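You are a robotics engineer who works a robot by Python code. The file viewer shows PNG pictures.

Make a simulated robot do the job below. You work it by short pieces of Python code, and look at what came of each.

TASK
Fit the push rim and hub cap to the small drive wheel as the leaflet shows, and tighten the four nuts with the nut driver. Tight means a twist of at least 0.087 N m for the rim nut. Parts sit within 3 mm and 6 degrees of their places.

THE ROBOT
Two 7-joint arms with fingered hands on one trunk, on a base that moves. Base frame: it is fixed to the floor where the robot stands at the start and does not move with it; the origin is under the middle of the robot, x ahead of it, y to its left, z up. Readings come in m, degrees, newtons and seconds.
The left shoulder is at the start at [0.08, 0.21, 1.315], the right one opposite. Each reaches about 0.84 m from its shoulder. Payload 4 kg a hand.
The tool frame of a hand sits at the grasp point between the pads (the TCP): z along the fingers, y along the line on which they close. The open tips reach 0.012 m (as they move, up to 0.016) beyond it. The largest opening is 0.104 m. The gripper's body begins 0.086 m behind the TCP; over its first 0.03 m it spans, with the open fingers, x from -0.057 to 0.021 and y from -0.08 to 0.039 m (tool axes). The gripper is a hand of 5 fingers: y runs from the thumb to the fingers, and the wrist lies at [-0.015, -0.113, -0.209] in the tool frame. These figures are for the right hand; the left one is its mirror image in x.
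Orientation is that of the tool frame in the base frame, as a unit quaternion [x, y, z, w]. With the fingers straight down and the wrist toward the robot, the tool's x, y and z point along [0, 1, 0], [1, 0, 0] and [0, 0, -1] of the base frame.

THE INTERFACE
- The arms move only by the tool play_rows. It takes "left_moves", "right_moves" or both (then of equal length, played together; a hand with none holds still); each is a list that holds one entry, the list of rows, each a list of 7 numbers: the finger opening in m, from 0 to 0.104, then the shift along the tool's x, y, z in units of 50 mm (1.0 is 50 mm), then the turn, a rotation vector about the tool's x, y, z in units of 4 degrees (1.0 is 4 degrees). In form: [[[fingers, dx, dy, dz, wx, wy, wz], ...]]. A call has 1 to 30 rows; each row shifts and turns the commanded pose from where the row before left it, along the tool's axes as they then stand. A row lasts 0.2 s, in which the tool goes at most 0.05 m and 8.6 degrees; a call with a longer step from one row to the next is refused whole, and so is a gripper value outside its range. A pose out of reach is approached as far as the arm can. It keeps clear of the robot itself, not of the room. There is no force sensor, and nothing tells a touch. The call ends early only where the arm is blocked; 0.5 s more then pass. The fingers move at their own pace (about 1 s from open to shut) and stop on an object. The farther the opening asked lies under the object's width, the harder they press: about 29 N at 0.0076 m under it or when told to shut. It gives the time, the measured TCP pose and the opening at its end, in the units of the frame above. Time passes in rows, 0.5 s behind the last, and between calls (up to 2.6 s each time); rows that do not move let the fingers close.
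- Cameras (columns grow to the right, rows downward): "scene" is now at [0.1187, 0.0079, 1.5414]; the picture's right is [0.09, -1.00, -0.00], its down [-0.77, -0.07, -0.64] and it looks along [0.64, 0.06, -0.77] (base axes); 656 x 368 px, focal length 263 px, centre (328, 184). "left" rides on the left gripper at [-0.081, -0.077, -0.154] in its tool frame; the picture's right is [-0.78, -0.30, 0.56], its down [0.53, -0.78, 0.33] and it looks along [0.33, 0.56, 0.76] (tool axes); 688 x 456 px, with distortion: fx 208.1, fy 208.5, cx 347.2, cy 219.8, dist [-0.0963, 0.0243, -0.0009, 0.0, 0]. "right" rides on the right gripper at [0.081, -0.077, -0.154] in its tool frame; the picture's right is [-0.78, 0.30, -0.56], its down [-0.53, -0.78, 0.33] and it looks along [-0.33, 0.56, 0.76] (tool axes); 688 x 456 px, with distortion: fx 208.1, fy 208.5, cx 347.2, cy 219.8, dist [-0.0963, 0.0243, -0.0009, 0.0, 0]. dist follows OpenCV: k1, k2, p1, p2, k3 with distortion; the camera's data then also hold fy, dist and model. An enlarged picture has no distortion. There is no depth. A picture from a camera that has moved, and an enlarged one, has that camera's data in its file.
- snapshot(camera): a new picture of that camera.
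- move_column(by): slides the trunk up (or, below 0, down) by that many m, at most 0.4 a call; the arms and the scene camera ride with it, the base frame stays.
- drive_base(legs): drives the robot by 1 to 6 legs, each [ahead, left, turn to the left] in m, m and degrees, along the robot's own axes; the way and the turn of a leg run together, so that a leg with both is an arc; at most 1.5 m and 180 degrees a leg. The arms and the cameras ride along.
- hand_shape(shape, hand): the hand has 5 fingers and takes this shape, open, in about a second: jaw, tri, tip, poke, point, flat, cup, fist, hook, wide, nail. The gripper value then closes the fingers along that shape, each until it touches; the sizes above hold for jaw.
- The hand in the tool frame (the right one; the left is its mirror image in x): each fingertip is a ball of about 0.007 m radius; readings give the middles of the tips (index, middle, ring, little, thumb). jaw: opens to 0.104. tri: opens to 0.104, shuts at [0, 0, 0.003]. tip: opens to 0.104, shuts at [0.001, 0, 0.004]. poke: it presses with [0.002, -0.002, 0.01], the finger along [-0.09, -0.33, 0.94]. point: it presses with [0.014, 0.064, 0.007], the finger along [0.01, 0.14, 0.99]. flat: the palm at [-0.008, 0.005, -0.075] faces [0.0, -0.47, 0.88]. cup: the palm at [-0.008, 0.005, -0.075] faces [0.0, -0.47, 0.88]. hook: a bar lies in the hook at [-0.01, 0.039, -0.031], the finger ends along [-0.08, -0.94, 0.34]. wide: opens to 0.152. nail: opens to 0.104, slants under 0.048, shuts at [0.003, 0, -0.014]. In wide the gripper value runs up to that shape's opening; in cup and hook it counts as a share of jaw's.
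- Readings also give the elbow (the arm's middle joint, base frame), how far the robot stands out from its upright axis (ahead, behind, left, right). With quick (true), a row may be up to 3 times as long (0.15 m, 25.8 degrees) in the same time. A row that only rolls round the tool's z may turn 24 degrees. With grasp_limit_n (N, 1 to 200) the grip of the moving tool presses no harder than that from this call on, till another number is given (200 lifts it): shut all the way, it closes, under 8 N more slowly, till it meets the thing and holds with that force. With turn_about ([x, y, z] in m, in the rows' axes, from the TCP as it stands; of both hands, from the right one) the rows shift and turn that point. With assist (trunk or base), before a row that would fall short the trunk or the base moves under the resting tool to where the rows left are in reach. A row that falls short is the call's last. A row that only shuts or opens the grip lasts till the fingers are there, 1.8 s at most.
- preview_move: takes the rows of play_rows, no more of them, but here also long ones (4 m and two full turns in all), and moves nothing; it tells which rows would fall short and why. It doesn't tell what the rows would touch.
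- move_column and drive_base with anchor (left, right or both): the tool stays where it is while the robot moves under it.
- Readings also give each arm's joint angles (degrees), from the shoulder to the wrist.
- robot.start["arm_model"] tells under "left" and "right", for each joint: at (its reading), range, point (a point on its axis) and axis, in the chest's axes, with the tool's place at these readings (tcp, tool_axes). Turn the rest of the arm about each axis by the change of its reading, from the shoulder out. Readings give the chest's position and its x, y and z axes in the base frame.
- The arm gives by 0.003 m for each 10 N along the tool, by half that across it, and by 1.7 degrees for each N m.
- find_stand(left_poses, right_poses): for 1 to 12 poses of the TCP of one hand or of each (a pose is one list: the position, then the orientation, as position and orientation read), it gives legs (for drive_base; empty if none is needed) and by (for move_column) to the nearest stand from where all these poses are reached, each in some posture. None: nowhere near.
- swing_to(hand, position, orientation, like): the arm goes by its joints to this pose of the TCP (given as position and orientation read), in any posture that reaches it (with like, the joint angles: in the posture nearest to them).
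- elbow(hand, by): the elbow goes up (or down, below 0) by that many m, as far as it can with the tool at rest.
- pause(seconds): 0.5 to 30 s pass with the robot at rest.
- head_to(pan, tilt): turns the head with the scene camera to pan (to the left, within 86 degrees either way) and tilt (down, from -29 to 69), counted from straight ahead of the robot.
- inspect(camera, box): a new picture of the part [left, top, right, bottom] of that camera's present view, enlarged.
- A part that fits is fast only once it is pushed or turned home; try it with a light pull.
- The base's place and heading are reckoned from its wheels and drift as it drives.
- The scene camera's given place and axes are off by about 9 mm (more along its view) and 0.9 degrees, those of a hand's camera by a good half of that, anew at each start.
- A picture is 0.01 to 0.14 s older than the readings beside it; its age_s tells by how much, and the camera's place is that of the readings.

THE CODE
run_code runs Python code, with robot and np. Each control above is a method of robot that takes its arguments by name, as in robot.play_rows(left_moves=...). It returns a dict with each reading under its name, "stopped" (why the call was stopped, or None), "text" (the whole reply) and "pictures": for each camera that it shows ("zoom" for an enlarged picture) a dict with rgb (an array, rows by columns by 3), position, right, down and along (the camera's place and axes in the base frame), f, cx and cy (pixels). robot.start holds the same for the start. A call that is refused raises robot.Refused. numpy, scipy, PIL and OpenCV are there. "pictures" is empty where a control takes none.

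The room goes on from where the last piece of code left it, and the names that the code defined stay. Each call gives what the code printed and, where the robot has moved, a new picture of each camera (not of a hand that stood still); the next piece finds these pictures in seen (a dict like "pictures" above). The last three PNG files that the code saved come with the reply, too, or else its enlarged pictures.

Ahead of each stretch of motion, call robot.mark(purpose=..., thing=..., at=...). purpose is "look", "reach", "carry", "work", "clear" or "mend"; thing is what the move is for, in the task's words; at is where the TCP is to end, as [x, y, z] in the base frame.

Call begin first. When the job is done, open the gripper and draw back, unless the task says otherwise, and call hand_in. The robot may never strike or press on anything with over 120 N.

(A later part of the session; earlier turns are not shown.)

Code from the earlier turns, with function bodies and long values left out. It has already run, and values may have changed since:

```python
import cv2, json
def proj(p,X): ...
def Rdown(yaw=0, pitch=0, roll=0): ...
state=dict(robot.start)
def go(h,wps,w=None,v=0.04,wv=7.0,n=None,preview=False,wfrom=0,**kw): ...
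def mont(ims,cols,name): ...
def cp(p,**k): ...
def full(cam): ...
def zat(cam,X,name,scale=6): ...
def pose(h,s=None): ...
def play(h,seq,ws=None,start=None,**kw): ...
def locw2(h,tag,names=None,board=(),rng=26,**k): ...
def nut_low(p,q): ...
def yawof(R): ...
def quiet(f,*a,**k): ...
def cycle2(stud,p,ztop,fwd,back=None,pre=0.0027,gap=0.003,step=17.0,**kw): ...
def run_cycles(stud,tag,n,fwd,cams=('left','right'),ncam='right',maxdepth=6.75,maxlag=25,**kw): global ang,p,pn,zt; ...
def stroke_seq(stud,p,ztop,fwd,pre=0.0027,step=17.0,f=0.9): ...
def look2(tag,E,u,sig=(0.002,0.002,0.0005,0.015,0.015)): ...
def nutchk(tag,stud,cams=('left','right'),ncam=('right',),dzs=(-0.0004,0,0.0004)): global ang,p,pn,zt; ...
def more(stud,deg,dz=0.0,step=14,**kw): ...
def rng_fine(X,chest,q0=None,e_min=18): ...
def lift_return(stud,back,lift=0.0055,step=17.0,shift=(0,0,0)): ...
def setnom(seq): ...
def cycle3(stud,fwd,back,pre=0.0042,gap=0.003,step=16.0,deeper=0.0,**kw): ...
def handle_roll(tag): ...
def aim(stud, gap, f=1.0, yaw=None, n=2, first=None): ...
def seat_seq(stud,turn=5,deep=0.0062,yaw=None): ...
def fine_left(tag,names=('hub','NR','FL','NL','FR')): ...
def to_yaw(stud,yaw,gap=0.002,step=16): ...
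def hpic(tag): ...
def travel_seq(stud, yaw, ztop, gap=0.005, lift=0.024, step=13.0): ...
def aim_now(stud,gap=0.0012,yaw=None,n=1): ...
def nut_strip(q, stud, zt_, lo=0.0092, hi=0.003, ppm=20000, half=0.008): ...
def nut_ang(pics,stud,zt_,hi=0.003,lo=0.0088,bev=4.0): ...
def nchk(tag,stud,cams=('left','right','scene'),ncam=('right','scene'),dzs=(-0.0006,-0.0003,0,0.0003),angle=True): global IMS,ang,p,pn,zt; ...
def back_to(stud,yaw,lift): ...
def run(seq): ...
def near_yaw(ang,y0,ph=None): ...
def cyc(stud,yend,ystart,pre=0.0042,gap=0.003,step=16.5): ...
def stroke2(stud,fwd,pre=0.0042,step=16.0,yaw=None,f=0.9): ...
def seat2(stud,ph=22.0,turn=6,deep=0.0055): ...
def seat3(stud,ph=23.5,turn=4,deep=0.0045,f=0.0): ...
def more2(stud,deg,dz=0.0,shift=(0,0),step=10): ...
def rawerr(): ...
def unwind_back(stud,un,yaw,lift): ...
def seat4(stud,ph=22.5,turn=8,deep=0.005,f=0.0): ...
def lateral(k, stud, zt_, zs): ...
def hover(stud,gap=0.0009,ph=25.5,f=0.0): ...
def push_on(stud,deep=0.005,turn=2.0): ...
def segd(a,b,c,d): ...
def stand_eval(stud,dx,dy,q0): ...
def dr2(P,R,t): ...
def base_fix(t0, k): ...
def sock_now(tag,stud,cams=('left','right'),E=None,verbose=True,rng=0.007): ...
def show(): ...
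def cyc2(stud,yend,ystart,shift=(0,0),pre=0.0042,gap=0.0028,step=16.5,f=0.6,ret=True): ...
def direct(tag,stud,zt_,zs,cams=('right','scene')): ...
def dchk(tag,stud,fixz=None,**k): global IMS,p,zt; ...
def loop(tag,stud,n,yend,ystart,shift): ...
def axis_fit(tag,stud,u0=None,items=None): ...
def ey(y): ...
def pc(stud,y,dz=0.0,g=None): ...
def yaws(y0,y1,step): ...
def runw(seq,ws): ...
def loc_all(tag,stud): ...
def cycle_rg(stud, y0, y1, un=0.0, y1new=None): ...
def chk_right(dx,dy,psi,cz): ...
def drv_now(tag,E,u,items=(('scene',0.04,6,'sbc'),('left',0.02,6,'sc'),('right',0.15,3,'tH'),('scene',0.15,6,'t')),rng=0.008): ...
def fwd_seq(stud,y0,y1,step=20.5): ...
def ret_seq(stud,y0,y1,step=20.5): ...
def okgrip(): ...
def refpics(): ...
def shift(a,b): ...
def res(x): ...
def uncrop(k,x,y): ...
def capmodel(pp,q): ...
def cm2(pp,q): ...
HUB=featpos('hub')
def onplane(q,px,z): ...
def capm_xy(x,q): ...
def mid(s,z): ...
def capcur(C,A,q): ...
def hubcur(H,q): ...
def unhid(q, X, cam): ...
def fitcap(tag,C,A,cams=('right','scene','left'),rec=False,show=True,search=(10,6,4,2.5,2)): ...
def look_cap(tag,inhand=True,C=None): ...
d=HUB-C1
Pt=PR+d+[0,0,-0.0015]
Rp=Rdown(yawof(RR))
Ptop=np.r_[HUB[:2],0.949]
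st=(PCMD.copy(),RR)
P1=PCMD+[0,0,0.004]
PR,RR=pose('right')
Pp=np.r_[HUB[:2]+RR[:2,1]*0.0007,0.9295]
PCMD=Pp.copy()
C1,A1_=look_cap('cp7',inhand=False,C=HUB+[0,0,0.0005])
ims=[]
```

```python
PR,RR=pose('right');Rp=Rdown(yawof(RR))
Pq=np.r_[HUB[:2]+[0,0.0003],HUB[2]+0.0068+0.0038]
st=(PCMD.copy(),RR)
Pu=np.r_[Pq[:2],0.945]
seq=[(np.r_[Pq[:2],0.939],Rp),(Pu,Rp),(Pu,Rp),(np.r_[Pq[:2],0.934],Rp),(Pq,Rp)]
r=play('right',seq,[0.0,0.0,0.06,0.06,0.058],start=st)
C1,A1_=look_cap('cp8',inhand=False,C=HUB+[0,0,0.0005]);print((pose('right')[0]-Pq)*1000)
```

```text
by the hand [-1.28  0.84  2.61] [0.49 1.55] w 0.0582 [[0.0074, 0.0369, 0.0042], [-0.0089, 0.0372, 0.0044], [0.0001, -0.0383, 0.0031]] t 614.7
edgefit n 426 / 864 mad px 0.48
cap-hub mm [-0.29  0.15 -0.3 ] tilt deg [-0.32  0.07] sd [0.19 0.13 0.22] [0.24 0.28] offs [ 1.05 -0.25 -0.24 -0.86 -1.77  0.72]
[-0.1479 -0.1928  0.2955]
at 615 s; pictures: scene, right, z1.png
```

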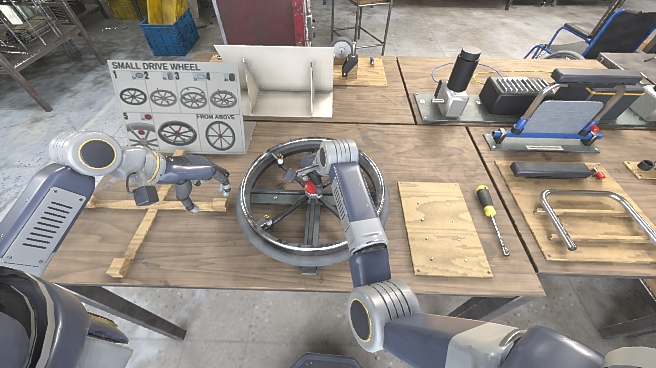

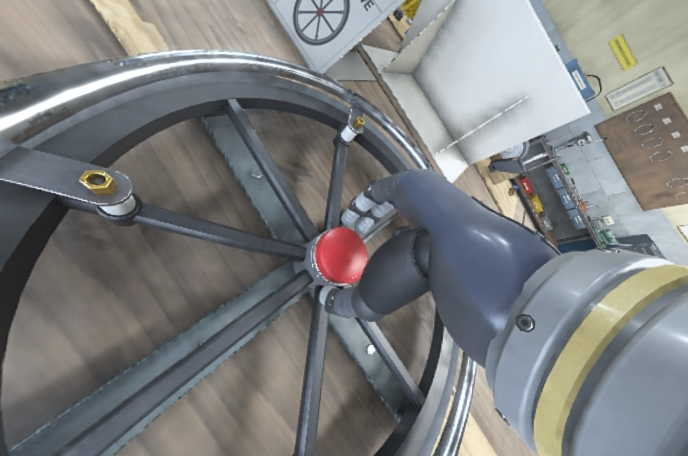

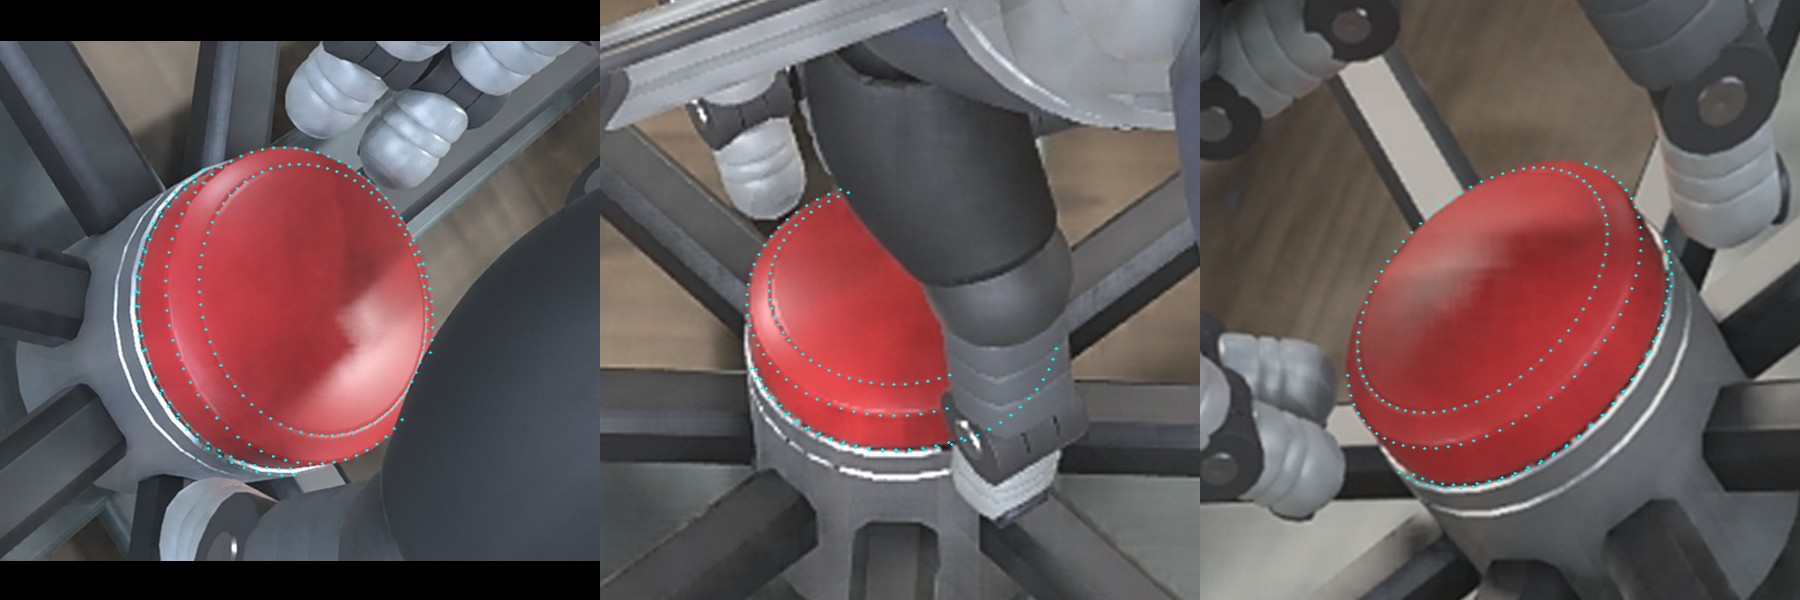

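```python
PR,RR=pose('right')
r=play('right',[(PR,RR)],[0.0],grasp_limit_n=2)
print(state['right_width'],state['right_fingertips'],state['t'],state['right_position'])
for c in ('scene','left'):zat(c,HUB+[0,0,0.012],'cp9_'+c,6)
r=play('right',[(PR+[0,0,0.0015],RR),(PR+[0,0,0.0032],RR)],[0.0,0.0],start=(PR,RR))
print(state['right_width'],state['right_fingertips'],state['t'],state['right_position'])
for c in ('scene','left'):zat(c,HUB+[0,0,0.012],'cpa_'+c,6)
def hubcmp(tags,name='z2.png',n=620):
    ims=[]
    for c in ('scene','left'):
        for tg in tags:
            q=cp(f'{tg}_{c}',usenoise=False) if c=='left' else cp(f'{tg}_{c}');uv=proj(q,HUB+[0,0,0.006]);h=int(q['f']*0.042/np.linalg.norm(q['position']-HUB));u,v=uv.astype(int)
            ims.append(cv2.resize(q['rgb'][v-h:v+h,u-h:u+h],(n,n),interpolation=cv2.INTER_CUBIC))
    mont(ims,len(tags),name)
hubcmp(['cp8','cp9','cpa'])
```

```text
0.046 [[0.0078, 0.0294, 0.0044], [-0.0094, 0.0284, 0.0043], [-0.0246, -0.0068, -0.0583], [-0.0359, -0.0077, -0.064], [-0.0006, -0.0316, 0.003]] 616.0 [0.7521, 0.1046, 0.9253]
0.0456 [[0.0083, 0.0284, 0.0045], [-0.0094, 0.0284, 0.0043], [-0.0243, -0.0071, -0.0589], [-0.0355, -0.0081, -0.0648], [-0.0002, -0.0317, 0.0024]] 616.7 [0.7533, 0.1052, 0.9259]
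at 617 s; pictures: scene, right, z2.png
```

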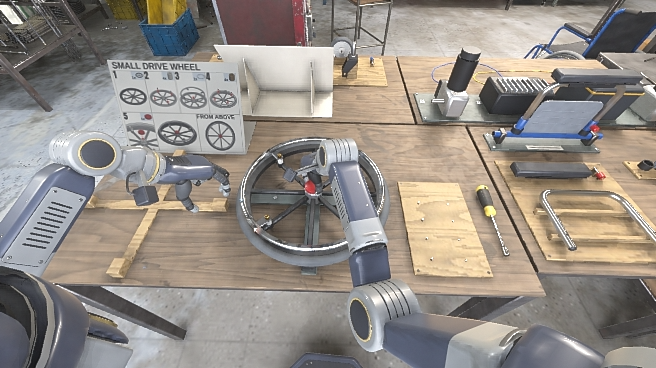

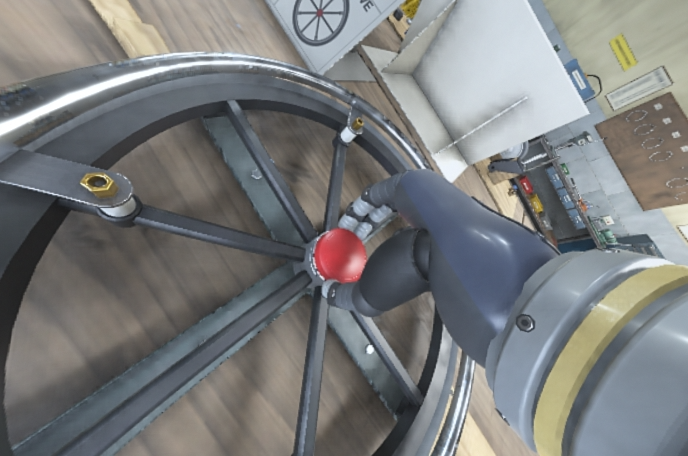

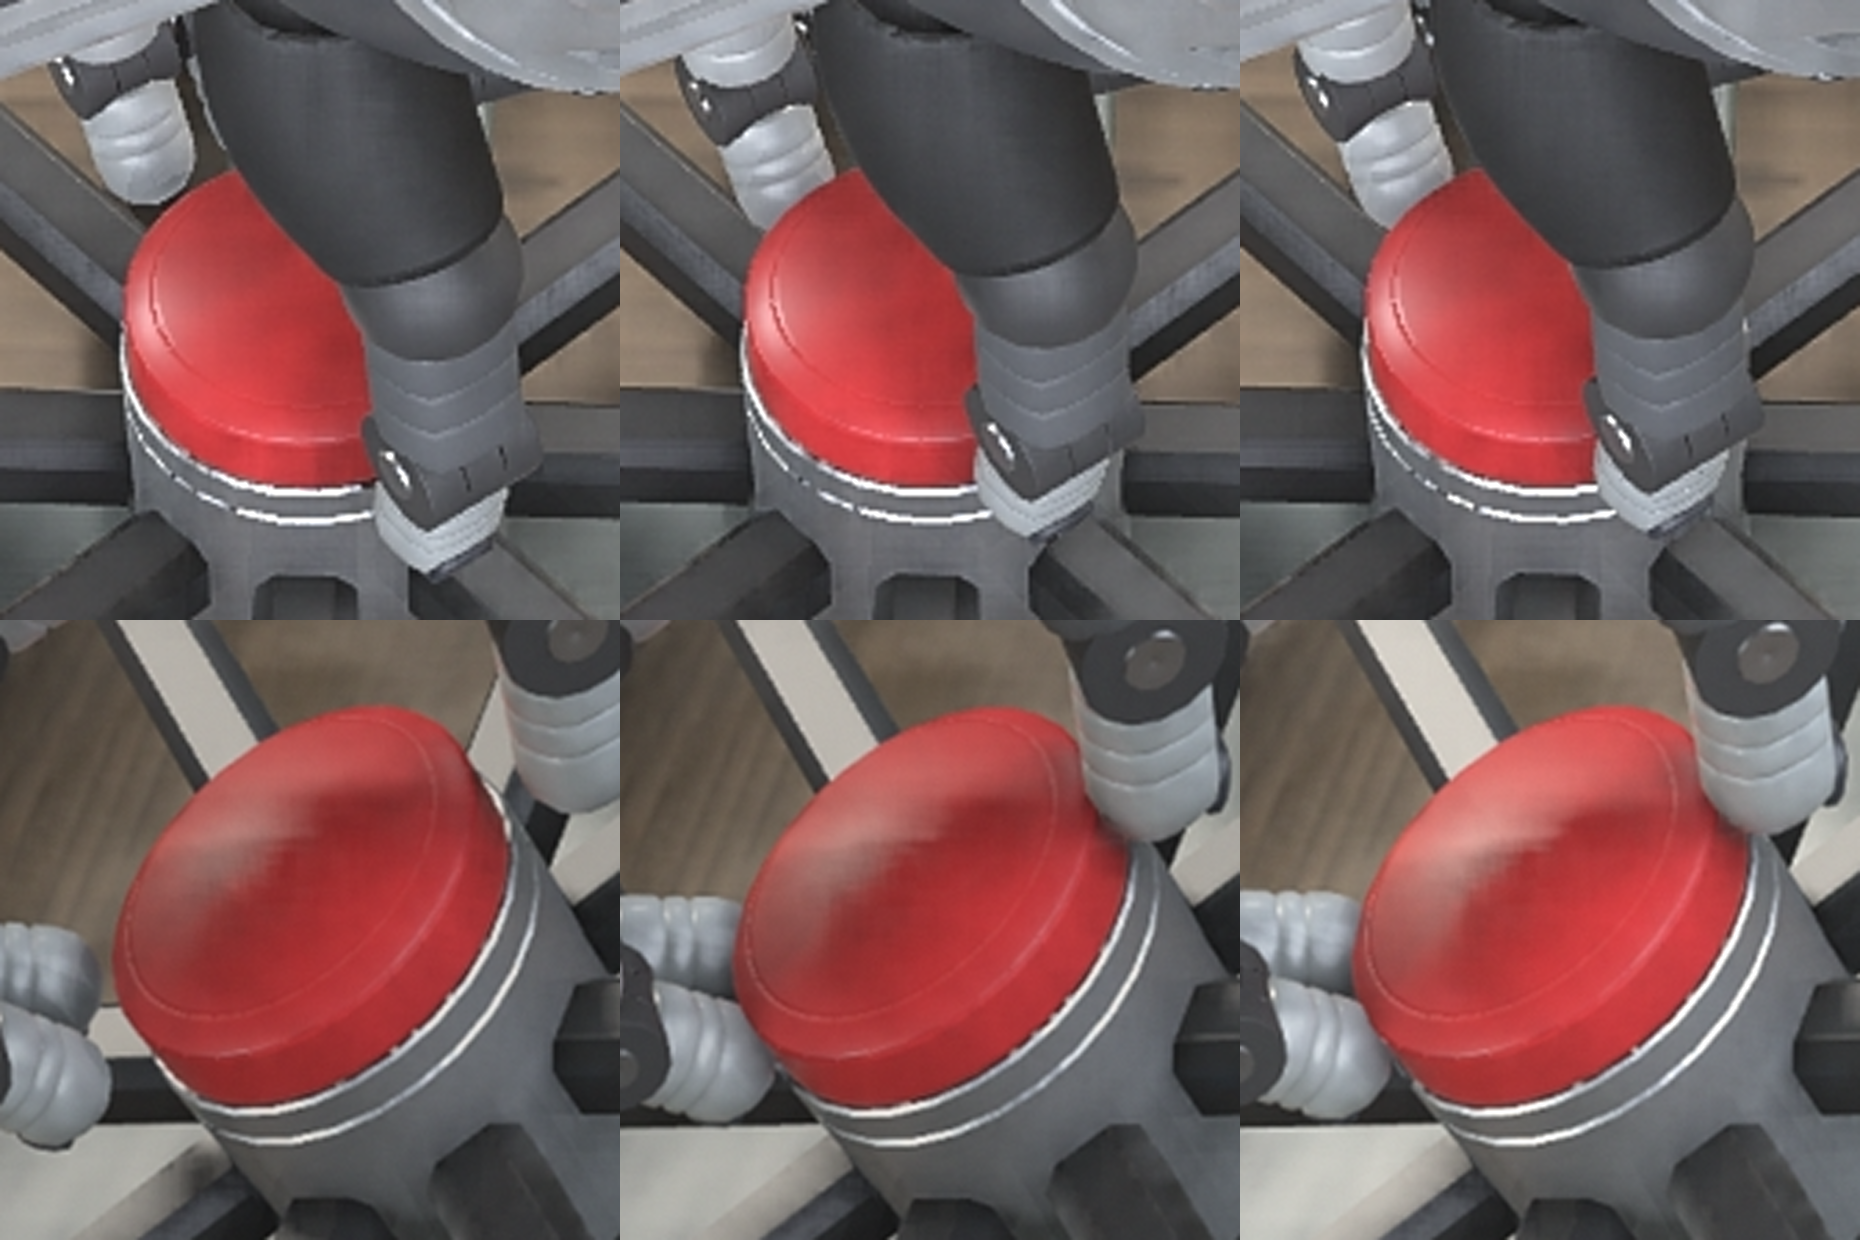

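```python
r=play('right',[(PR+[0,0,0.005],RR),(PR+[0,0,0.0072],RR)],[0.0,0.0],start=(PR+[0,0,0.0032],RR))
print(state['right_width'],state['right_fingertips'],state['t'],state['right_position'])
for c in ('scene','left'):zat(c,HUB+[0,0,0.012],'cpb_'+c,6)
hubcmp(['cp9','cpa','cpb'])
```

```text
0.041 [[0.0089, 0.0289, 0.0033], [-0.0087, 0.0274, 0.0038], [-0.0243, -0.0071, -0.0589], [-0.0355, -0.0081, -0.0648], [-0.0001, -0.0287, 0.0028]] 618.1 [0.7517, 0.1054, 0.9317]
at 618 s; pictures: scene, right, z2.png
```

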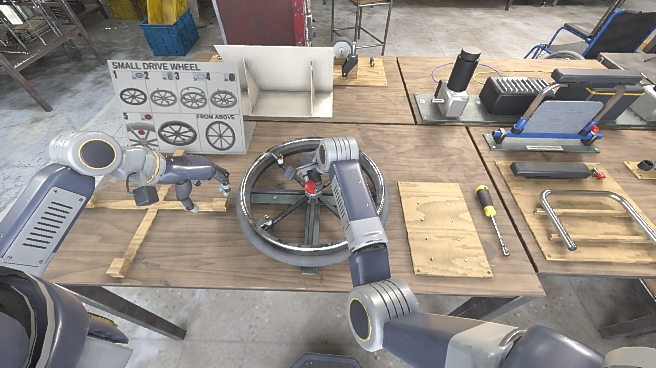

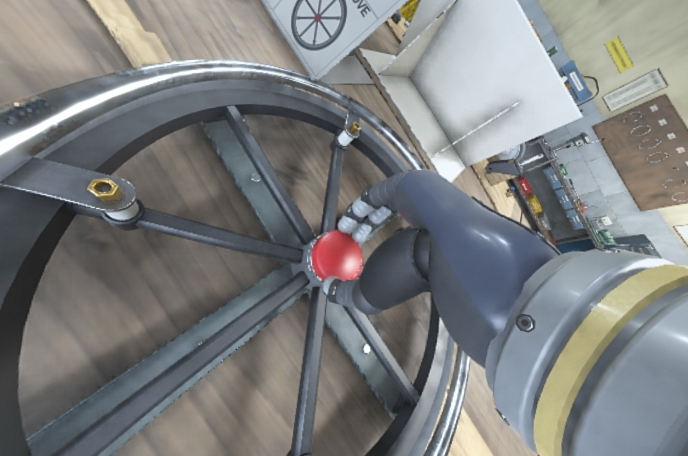

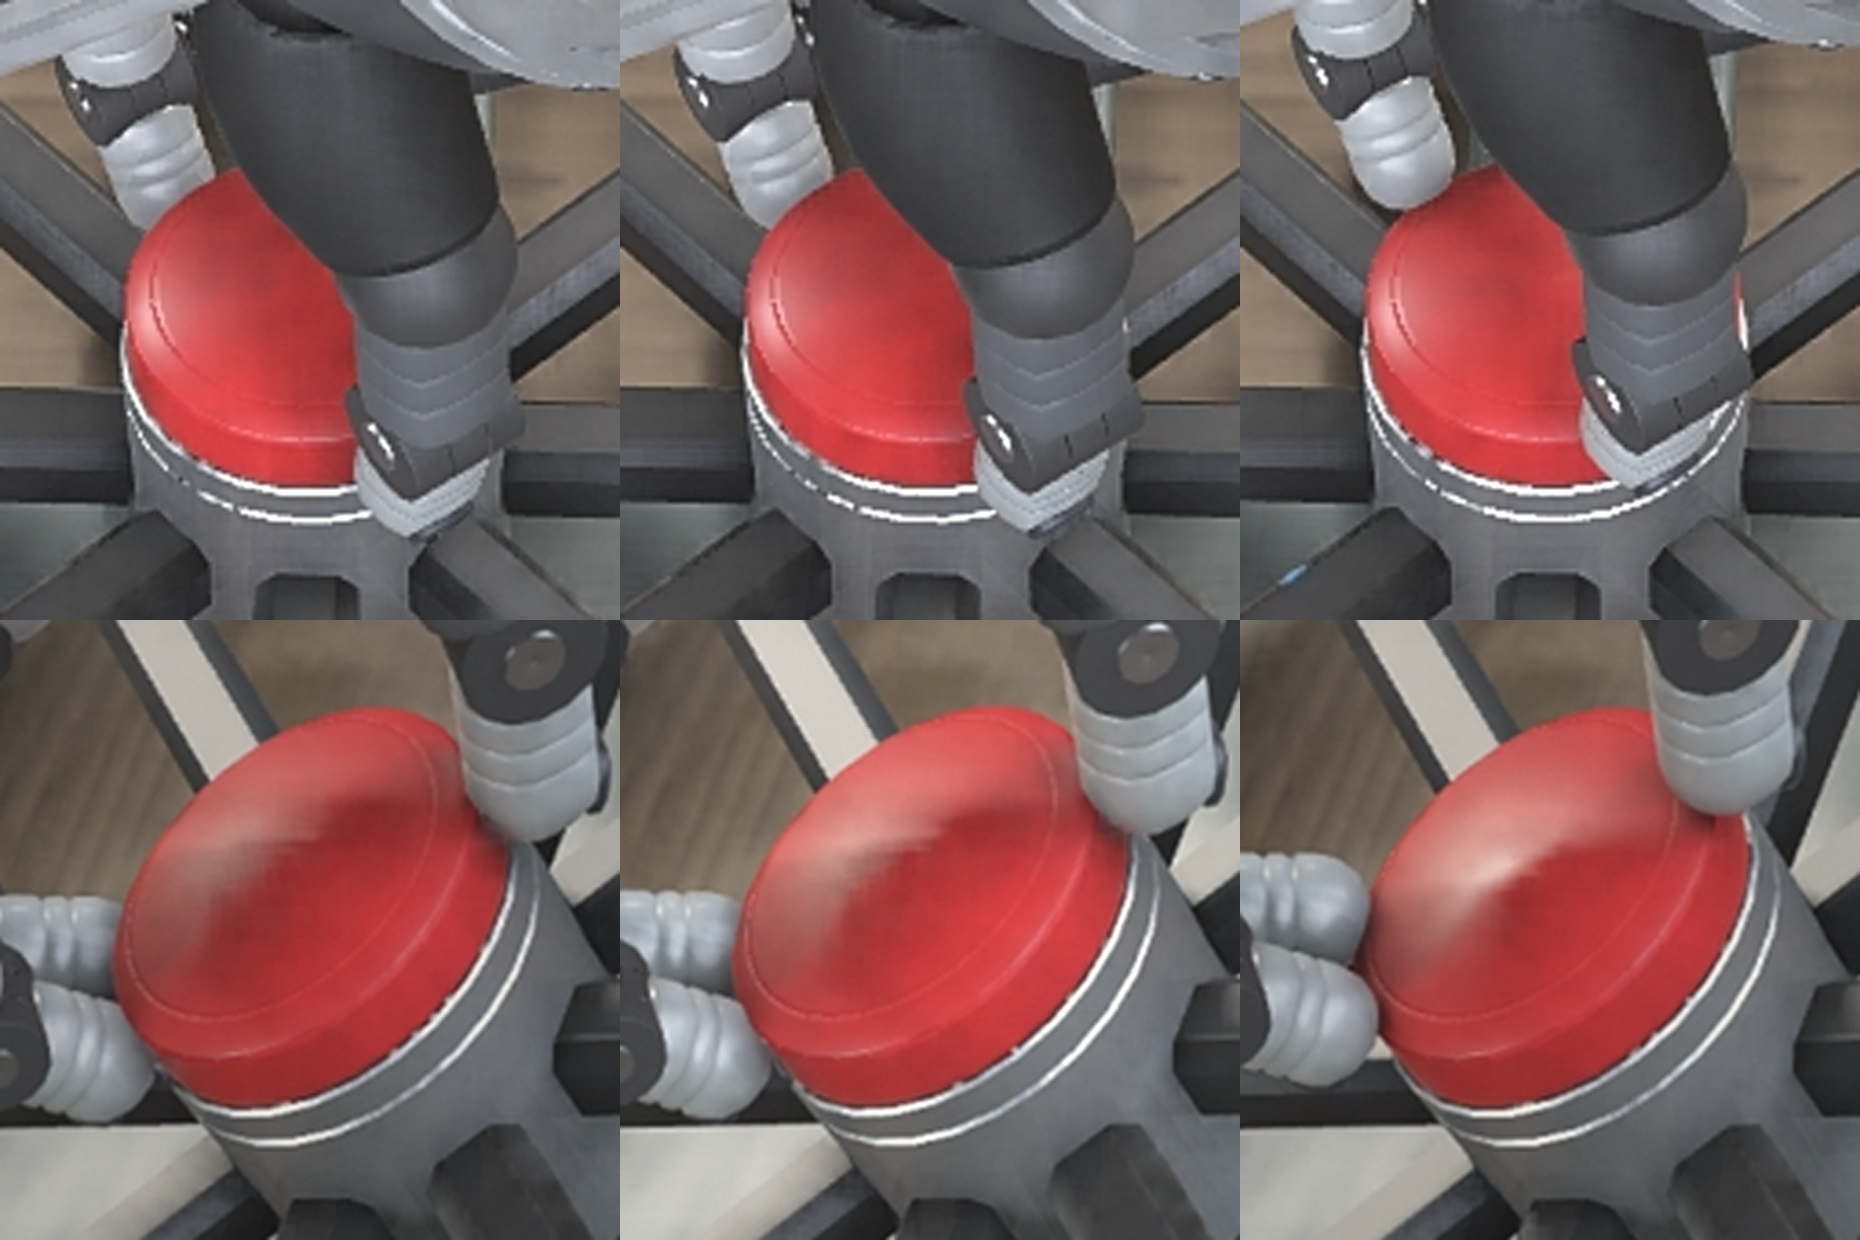

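```python
PR,RR=pose('right');Pe=np.array([0.58,-0.22,1.08])
robot.mark(purpose='clear',thing='hub cap',at=[float(v) for v in Pe])
r=go('right',[(PR+[0,0,0.05],RR),(np.array([0.71,0.02,1.04]),Rdown(24)),(Pe,Rdown(0))],w=0.07,grasp_limit_n=20)
quiet(locw2,'scene','fin',['FL','NL','NR','FR'])
a=zat('scene',HUB,'fin_w',2.3);b=zat('scene',np.array([0.72,-0.36,0.86]),'fin_d',3);c=zat('left',HUB,'fin_l',2.2);d=zat('scene',HUB,'fin_h',6)
mont([a['rgb'],b['rgb'],c['rgb'],d['rgb']],2,'z1.png')
```

```text
right at [ 0.5813 -0.2211  1.0784] err mm [ 1.3421 -1.1023 -1.6143] deg [ 0.16  0.44 -0.1 ] w 0.071 rows 12 t 621.7
at 622 s; pictures: scene, right, z1.png
```

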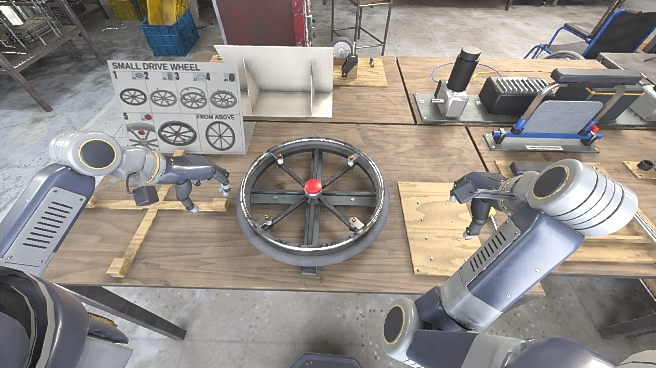

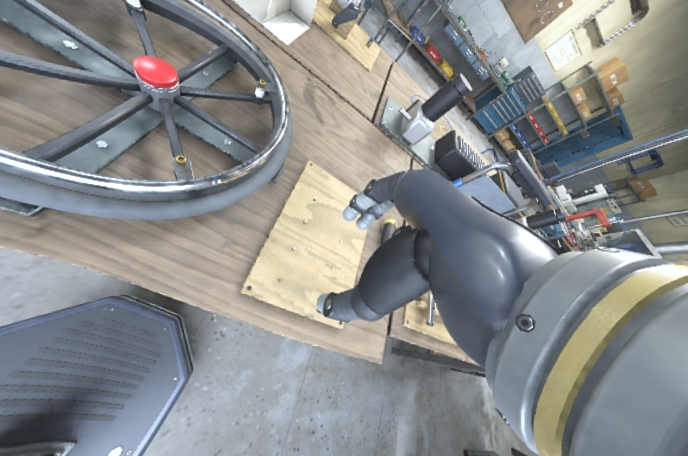

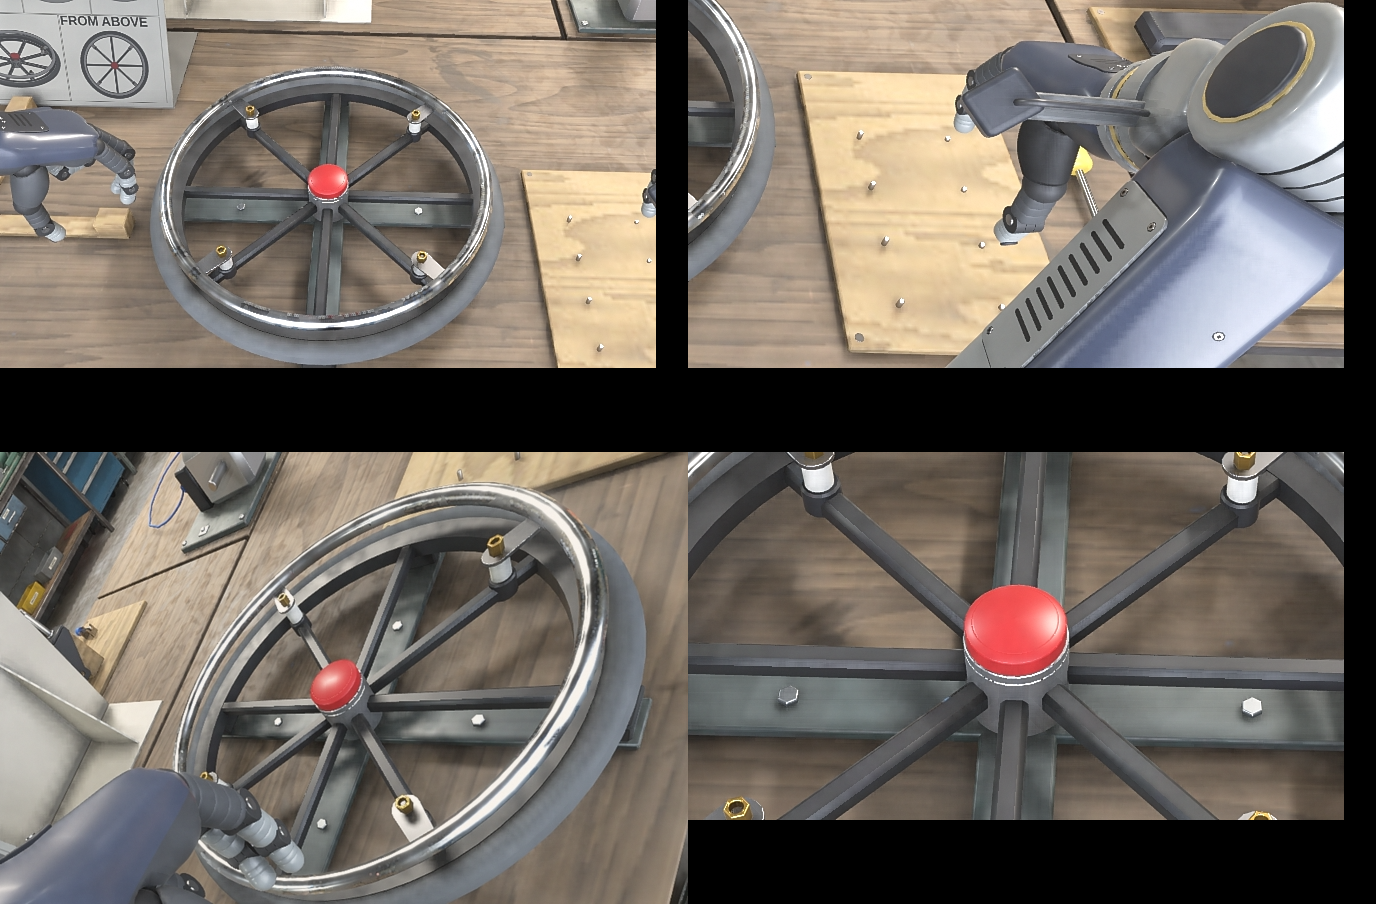

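```python
s0=robot.start['pictures']['scene']['rgb'];s1=full('scene')['rgb']
quiet(locw2,'right','fin',['NR','FR'],rng=20,sp=0.0015,sr=0.12)
e=zat('right',HUB+[0,0,0.005],'fin_r',6)
mont([cv2.resize(s0,None,fx=1.4,fy=1.4),cv2.resize(s1,None,fx=1.4,fy=1.4),e['rgb'],zat('left',HUB+[0,0,0.005],'fin_l2',6)['rgb']],2,'z1.png')
print(state['left_position'],state['left_width'],state['right_position'],state['right_width'])
```

```text
[0.604, 0.3203, 1.0336] 0.0569 [0.5831, -0.2221, 1.0787] 0.071
at 622 s; pictures: z1.png
```

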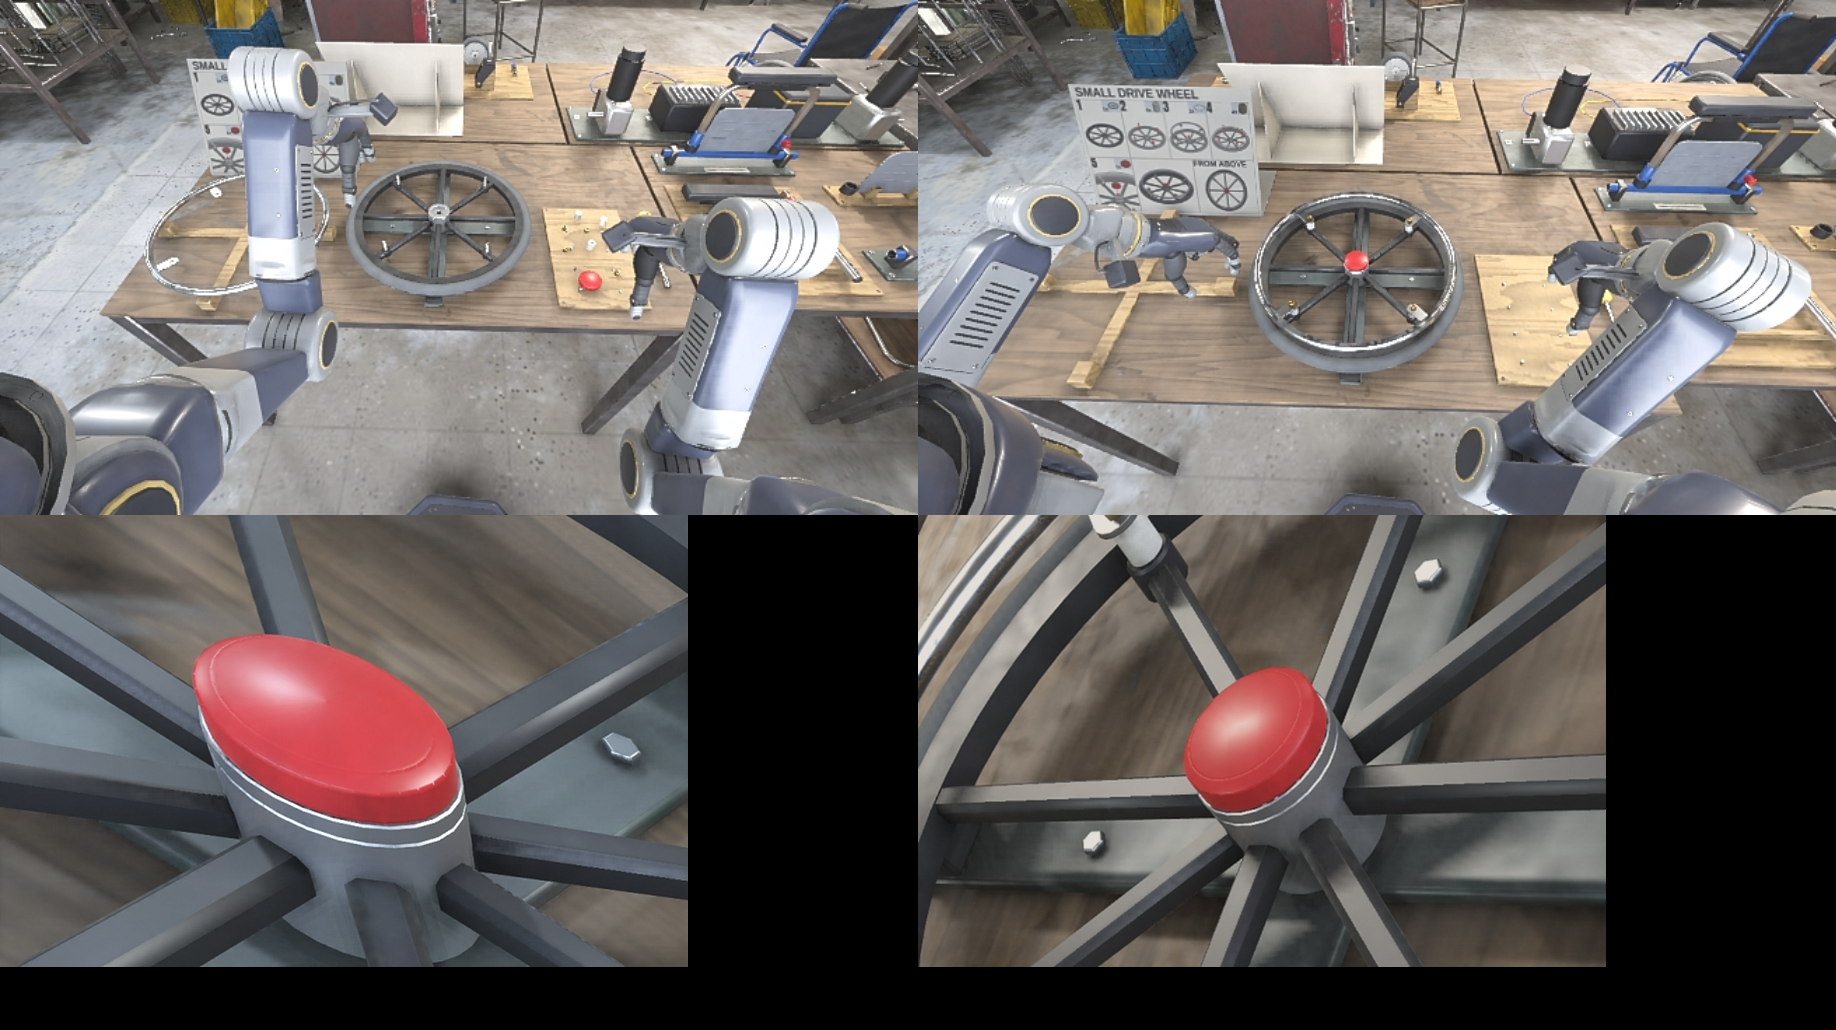

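Request:
hand_in()

```text
Handed in.
```

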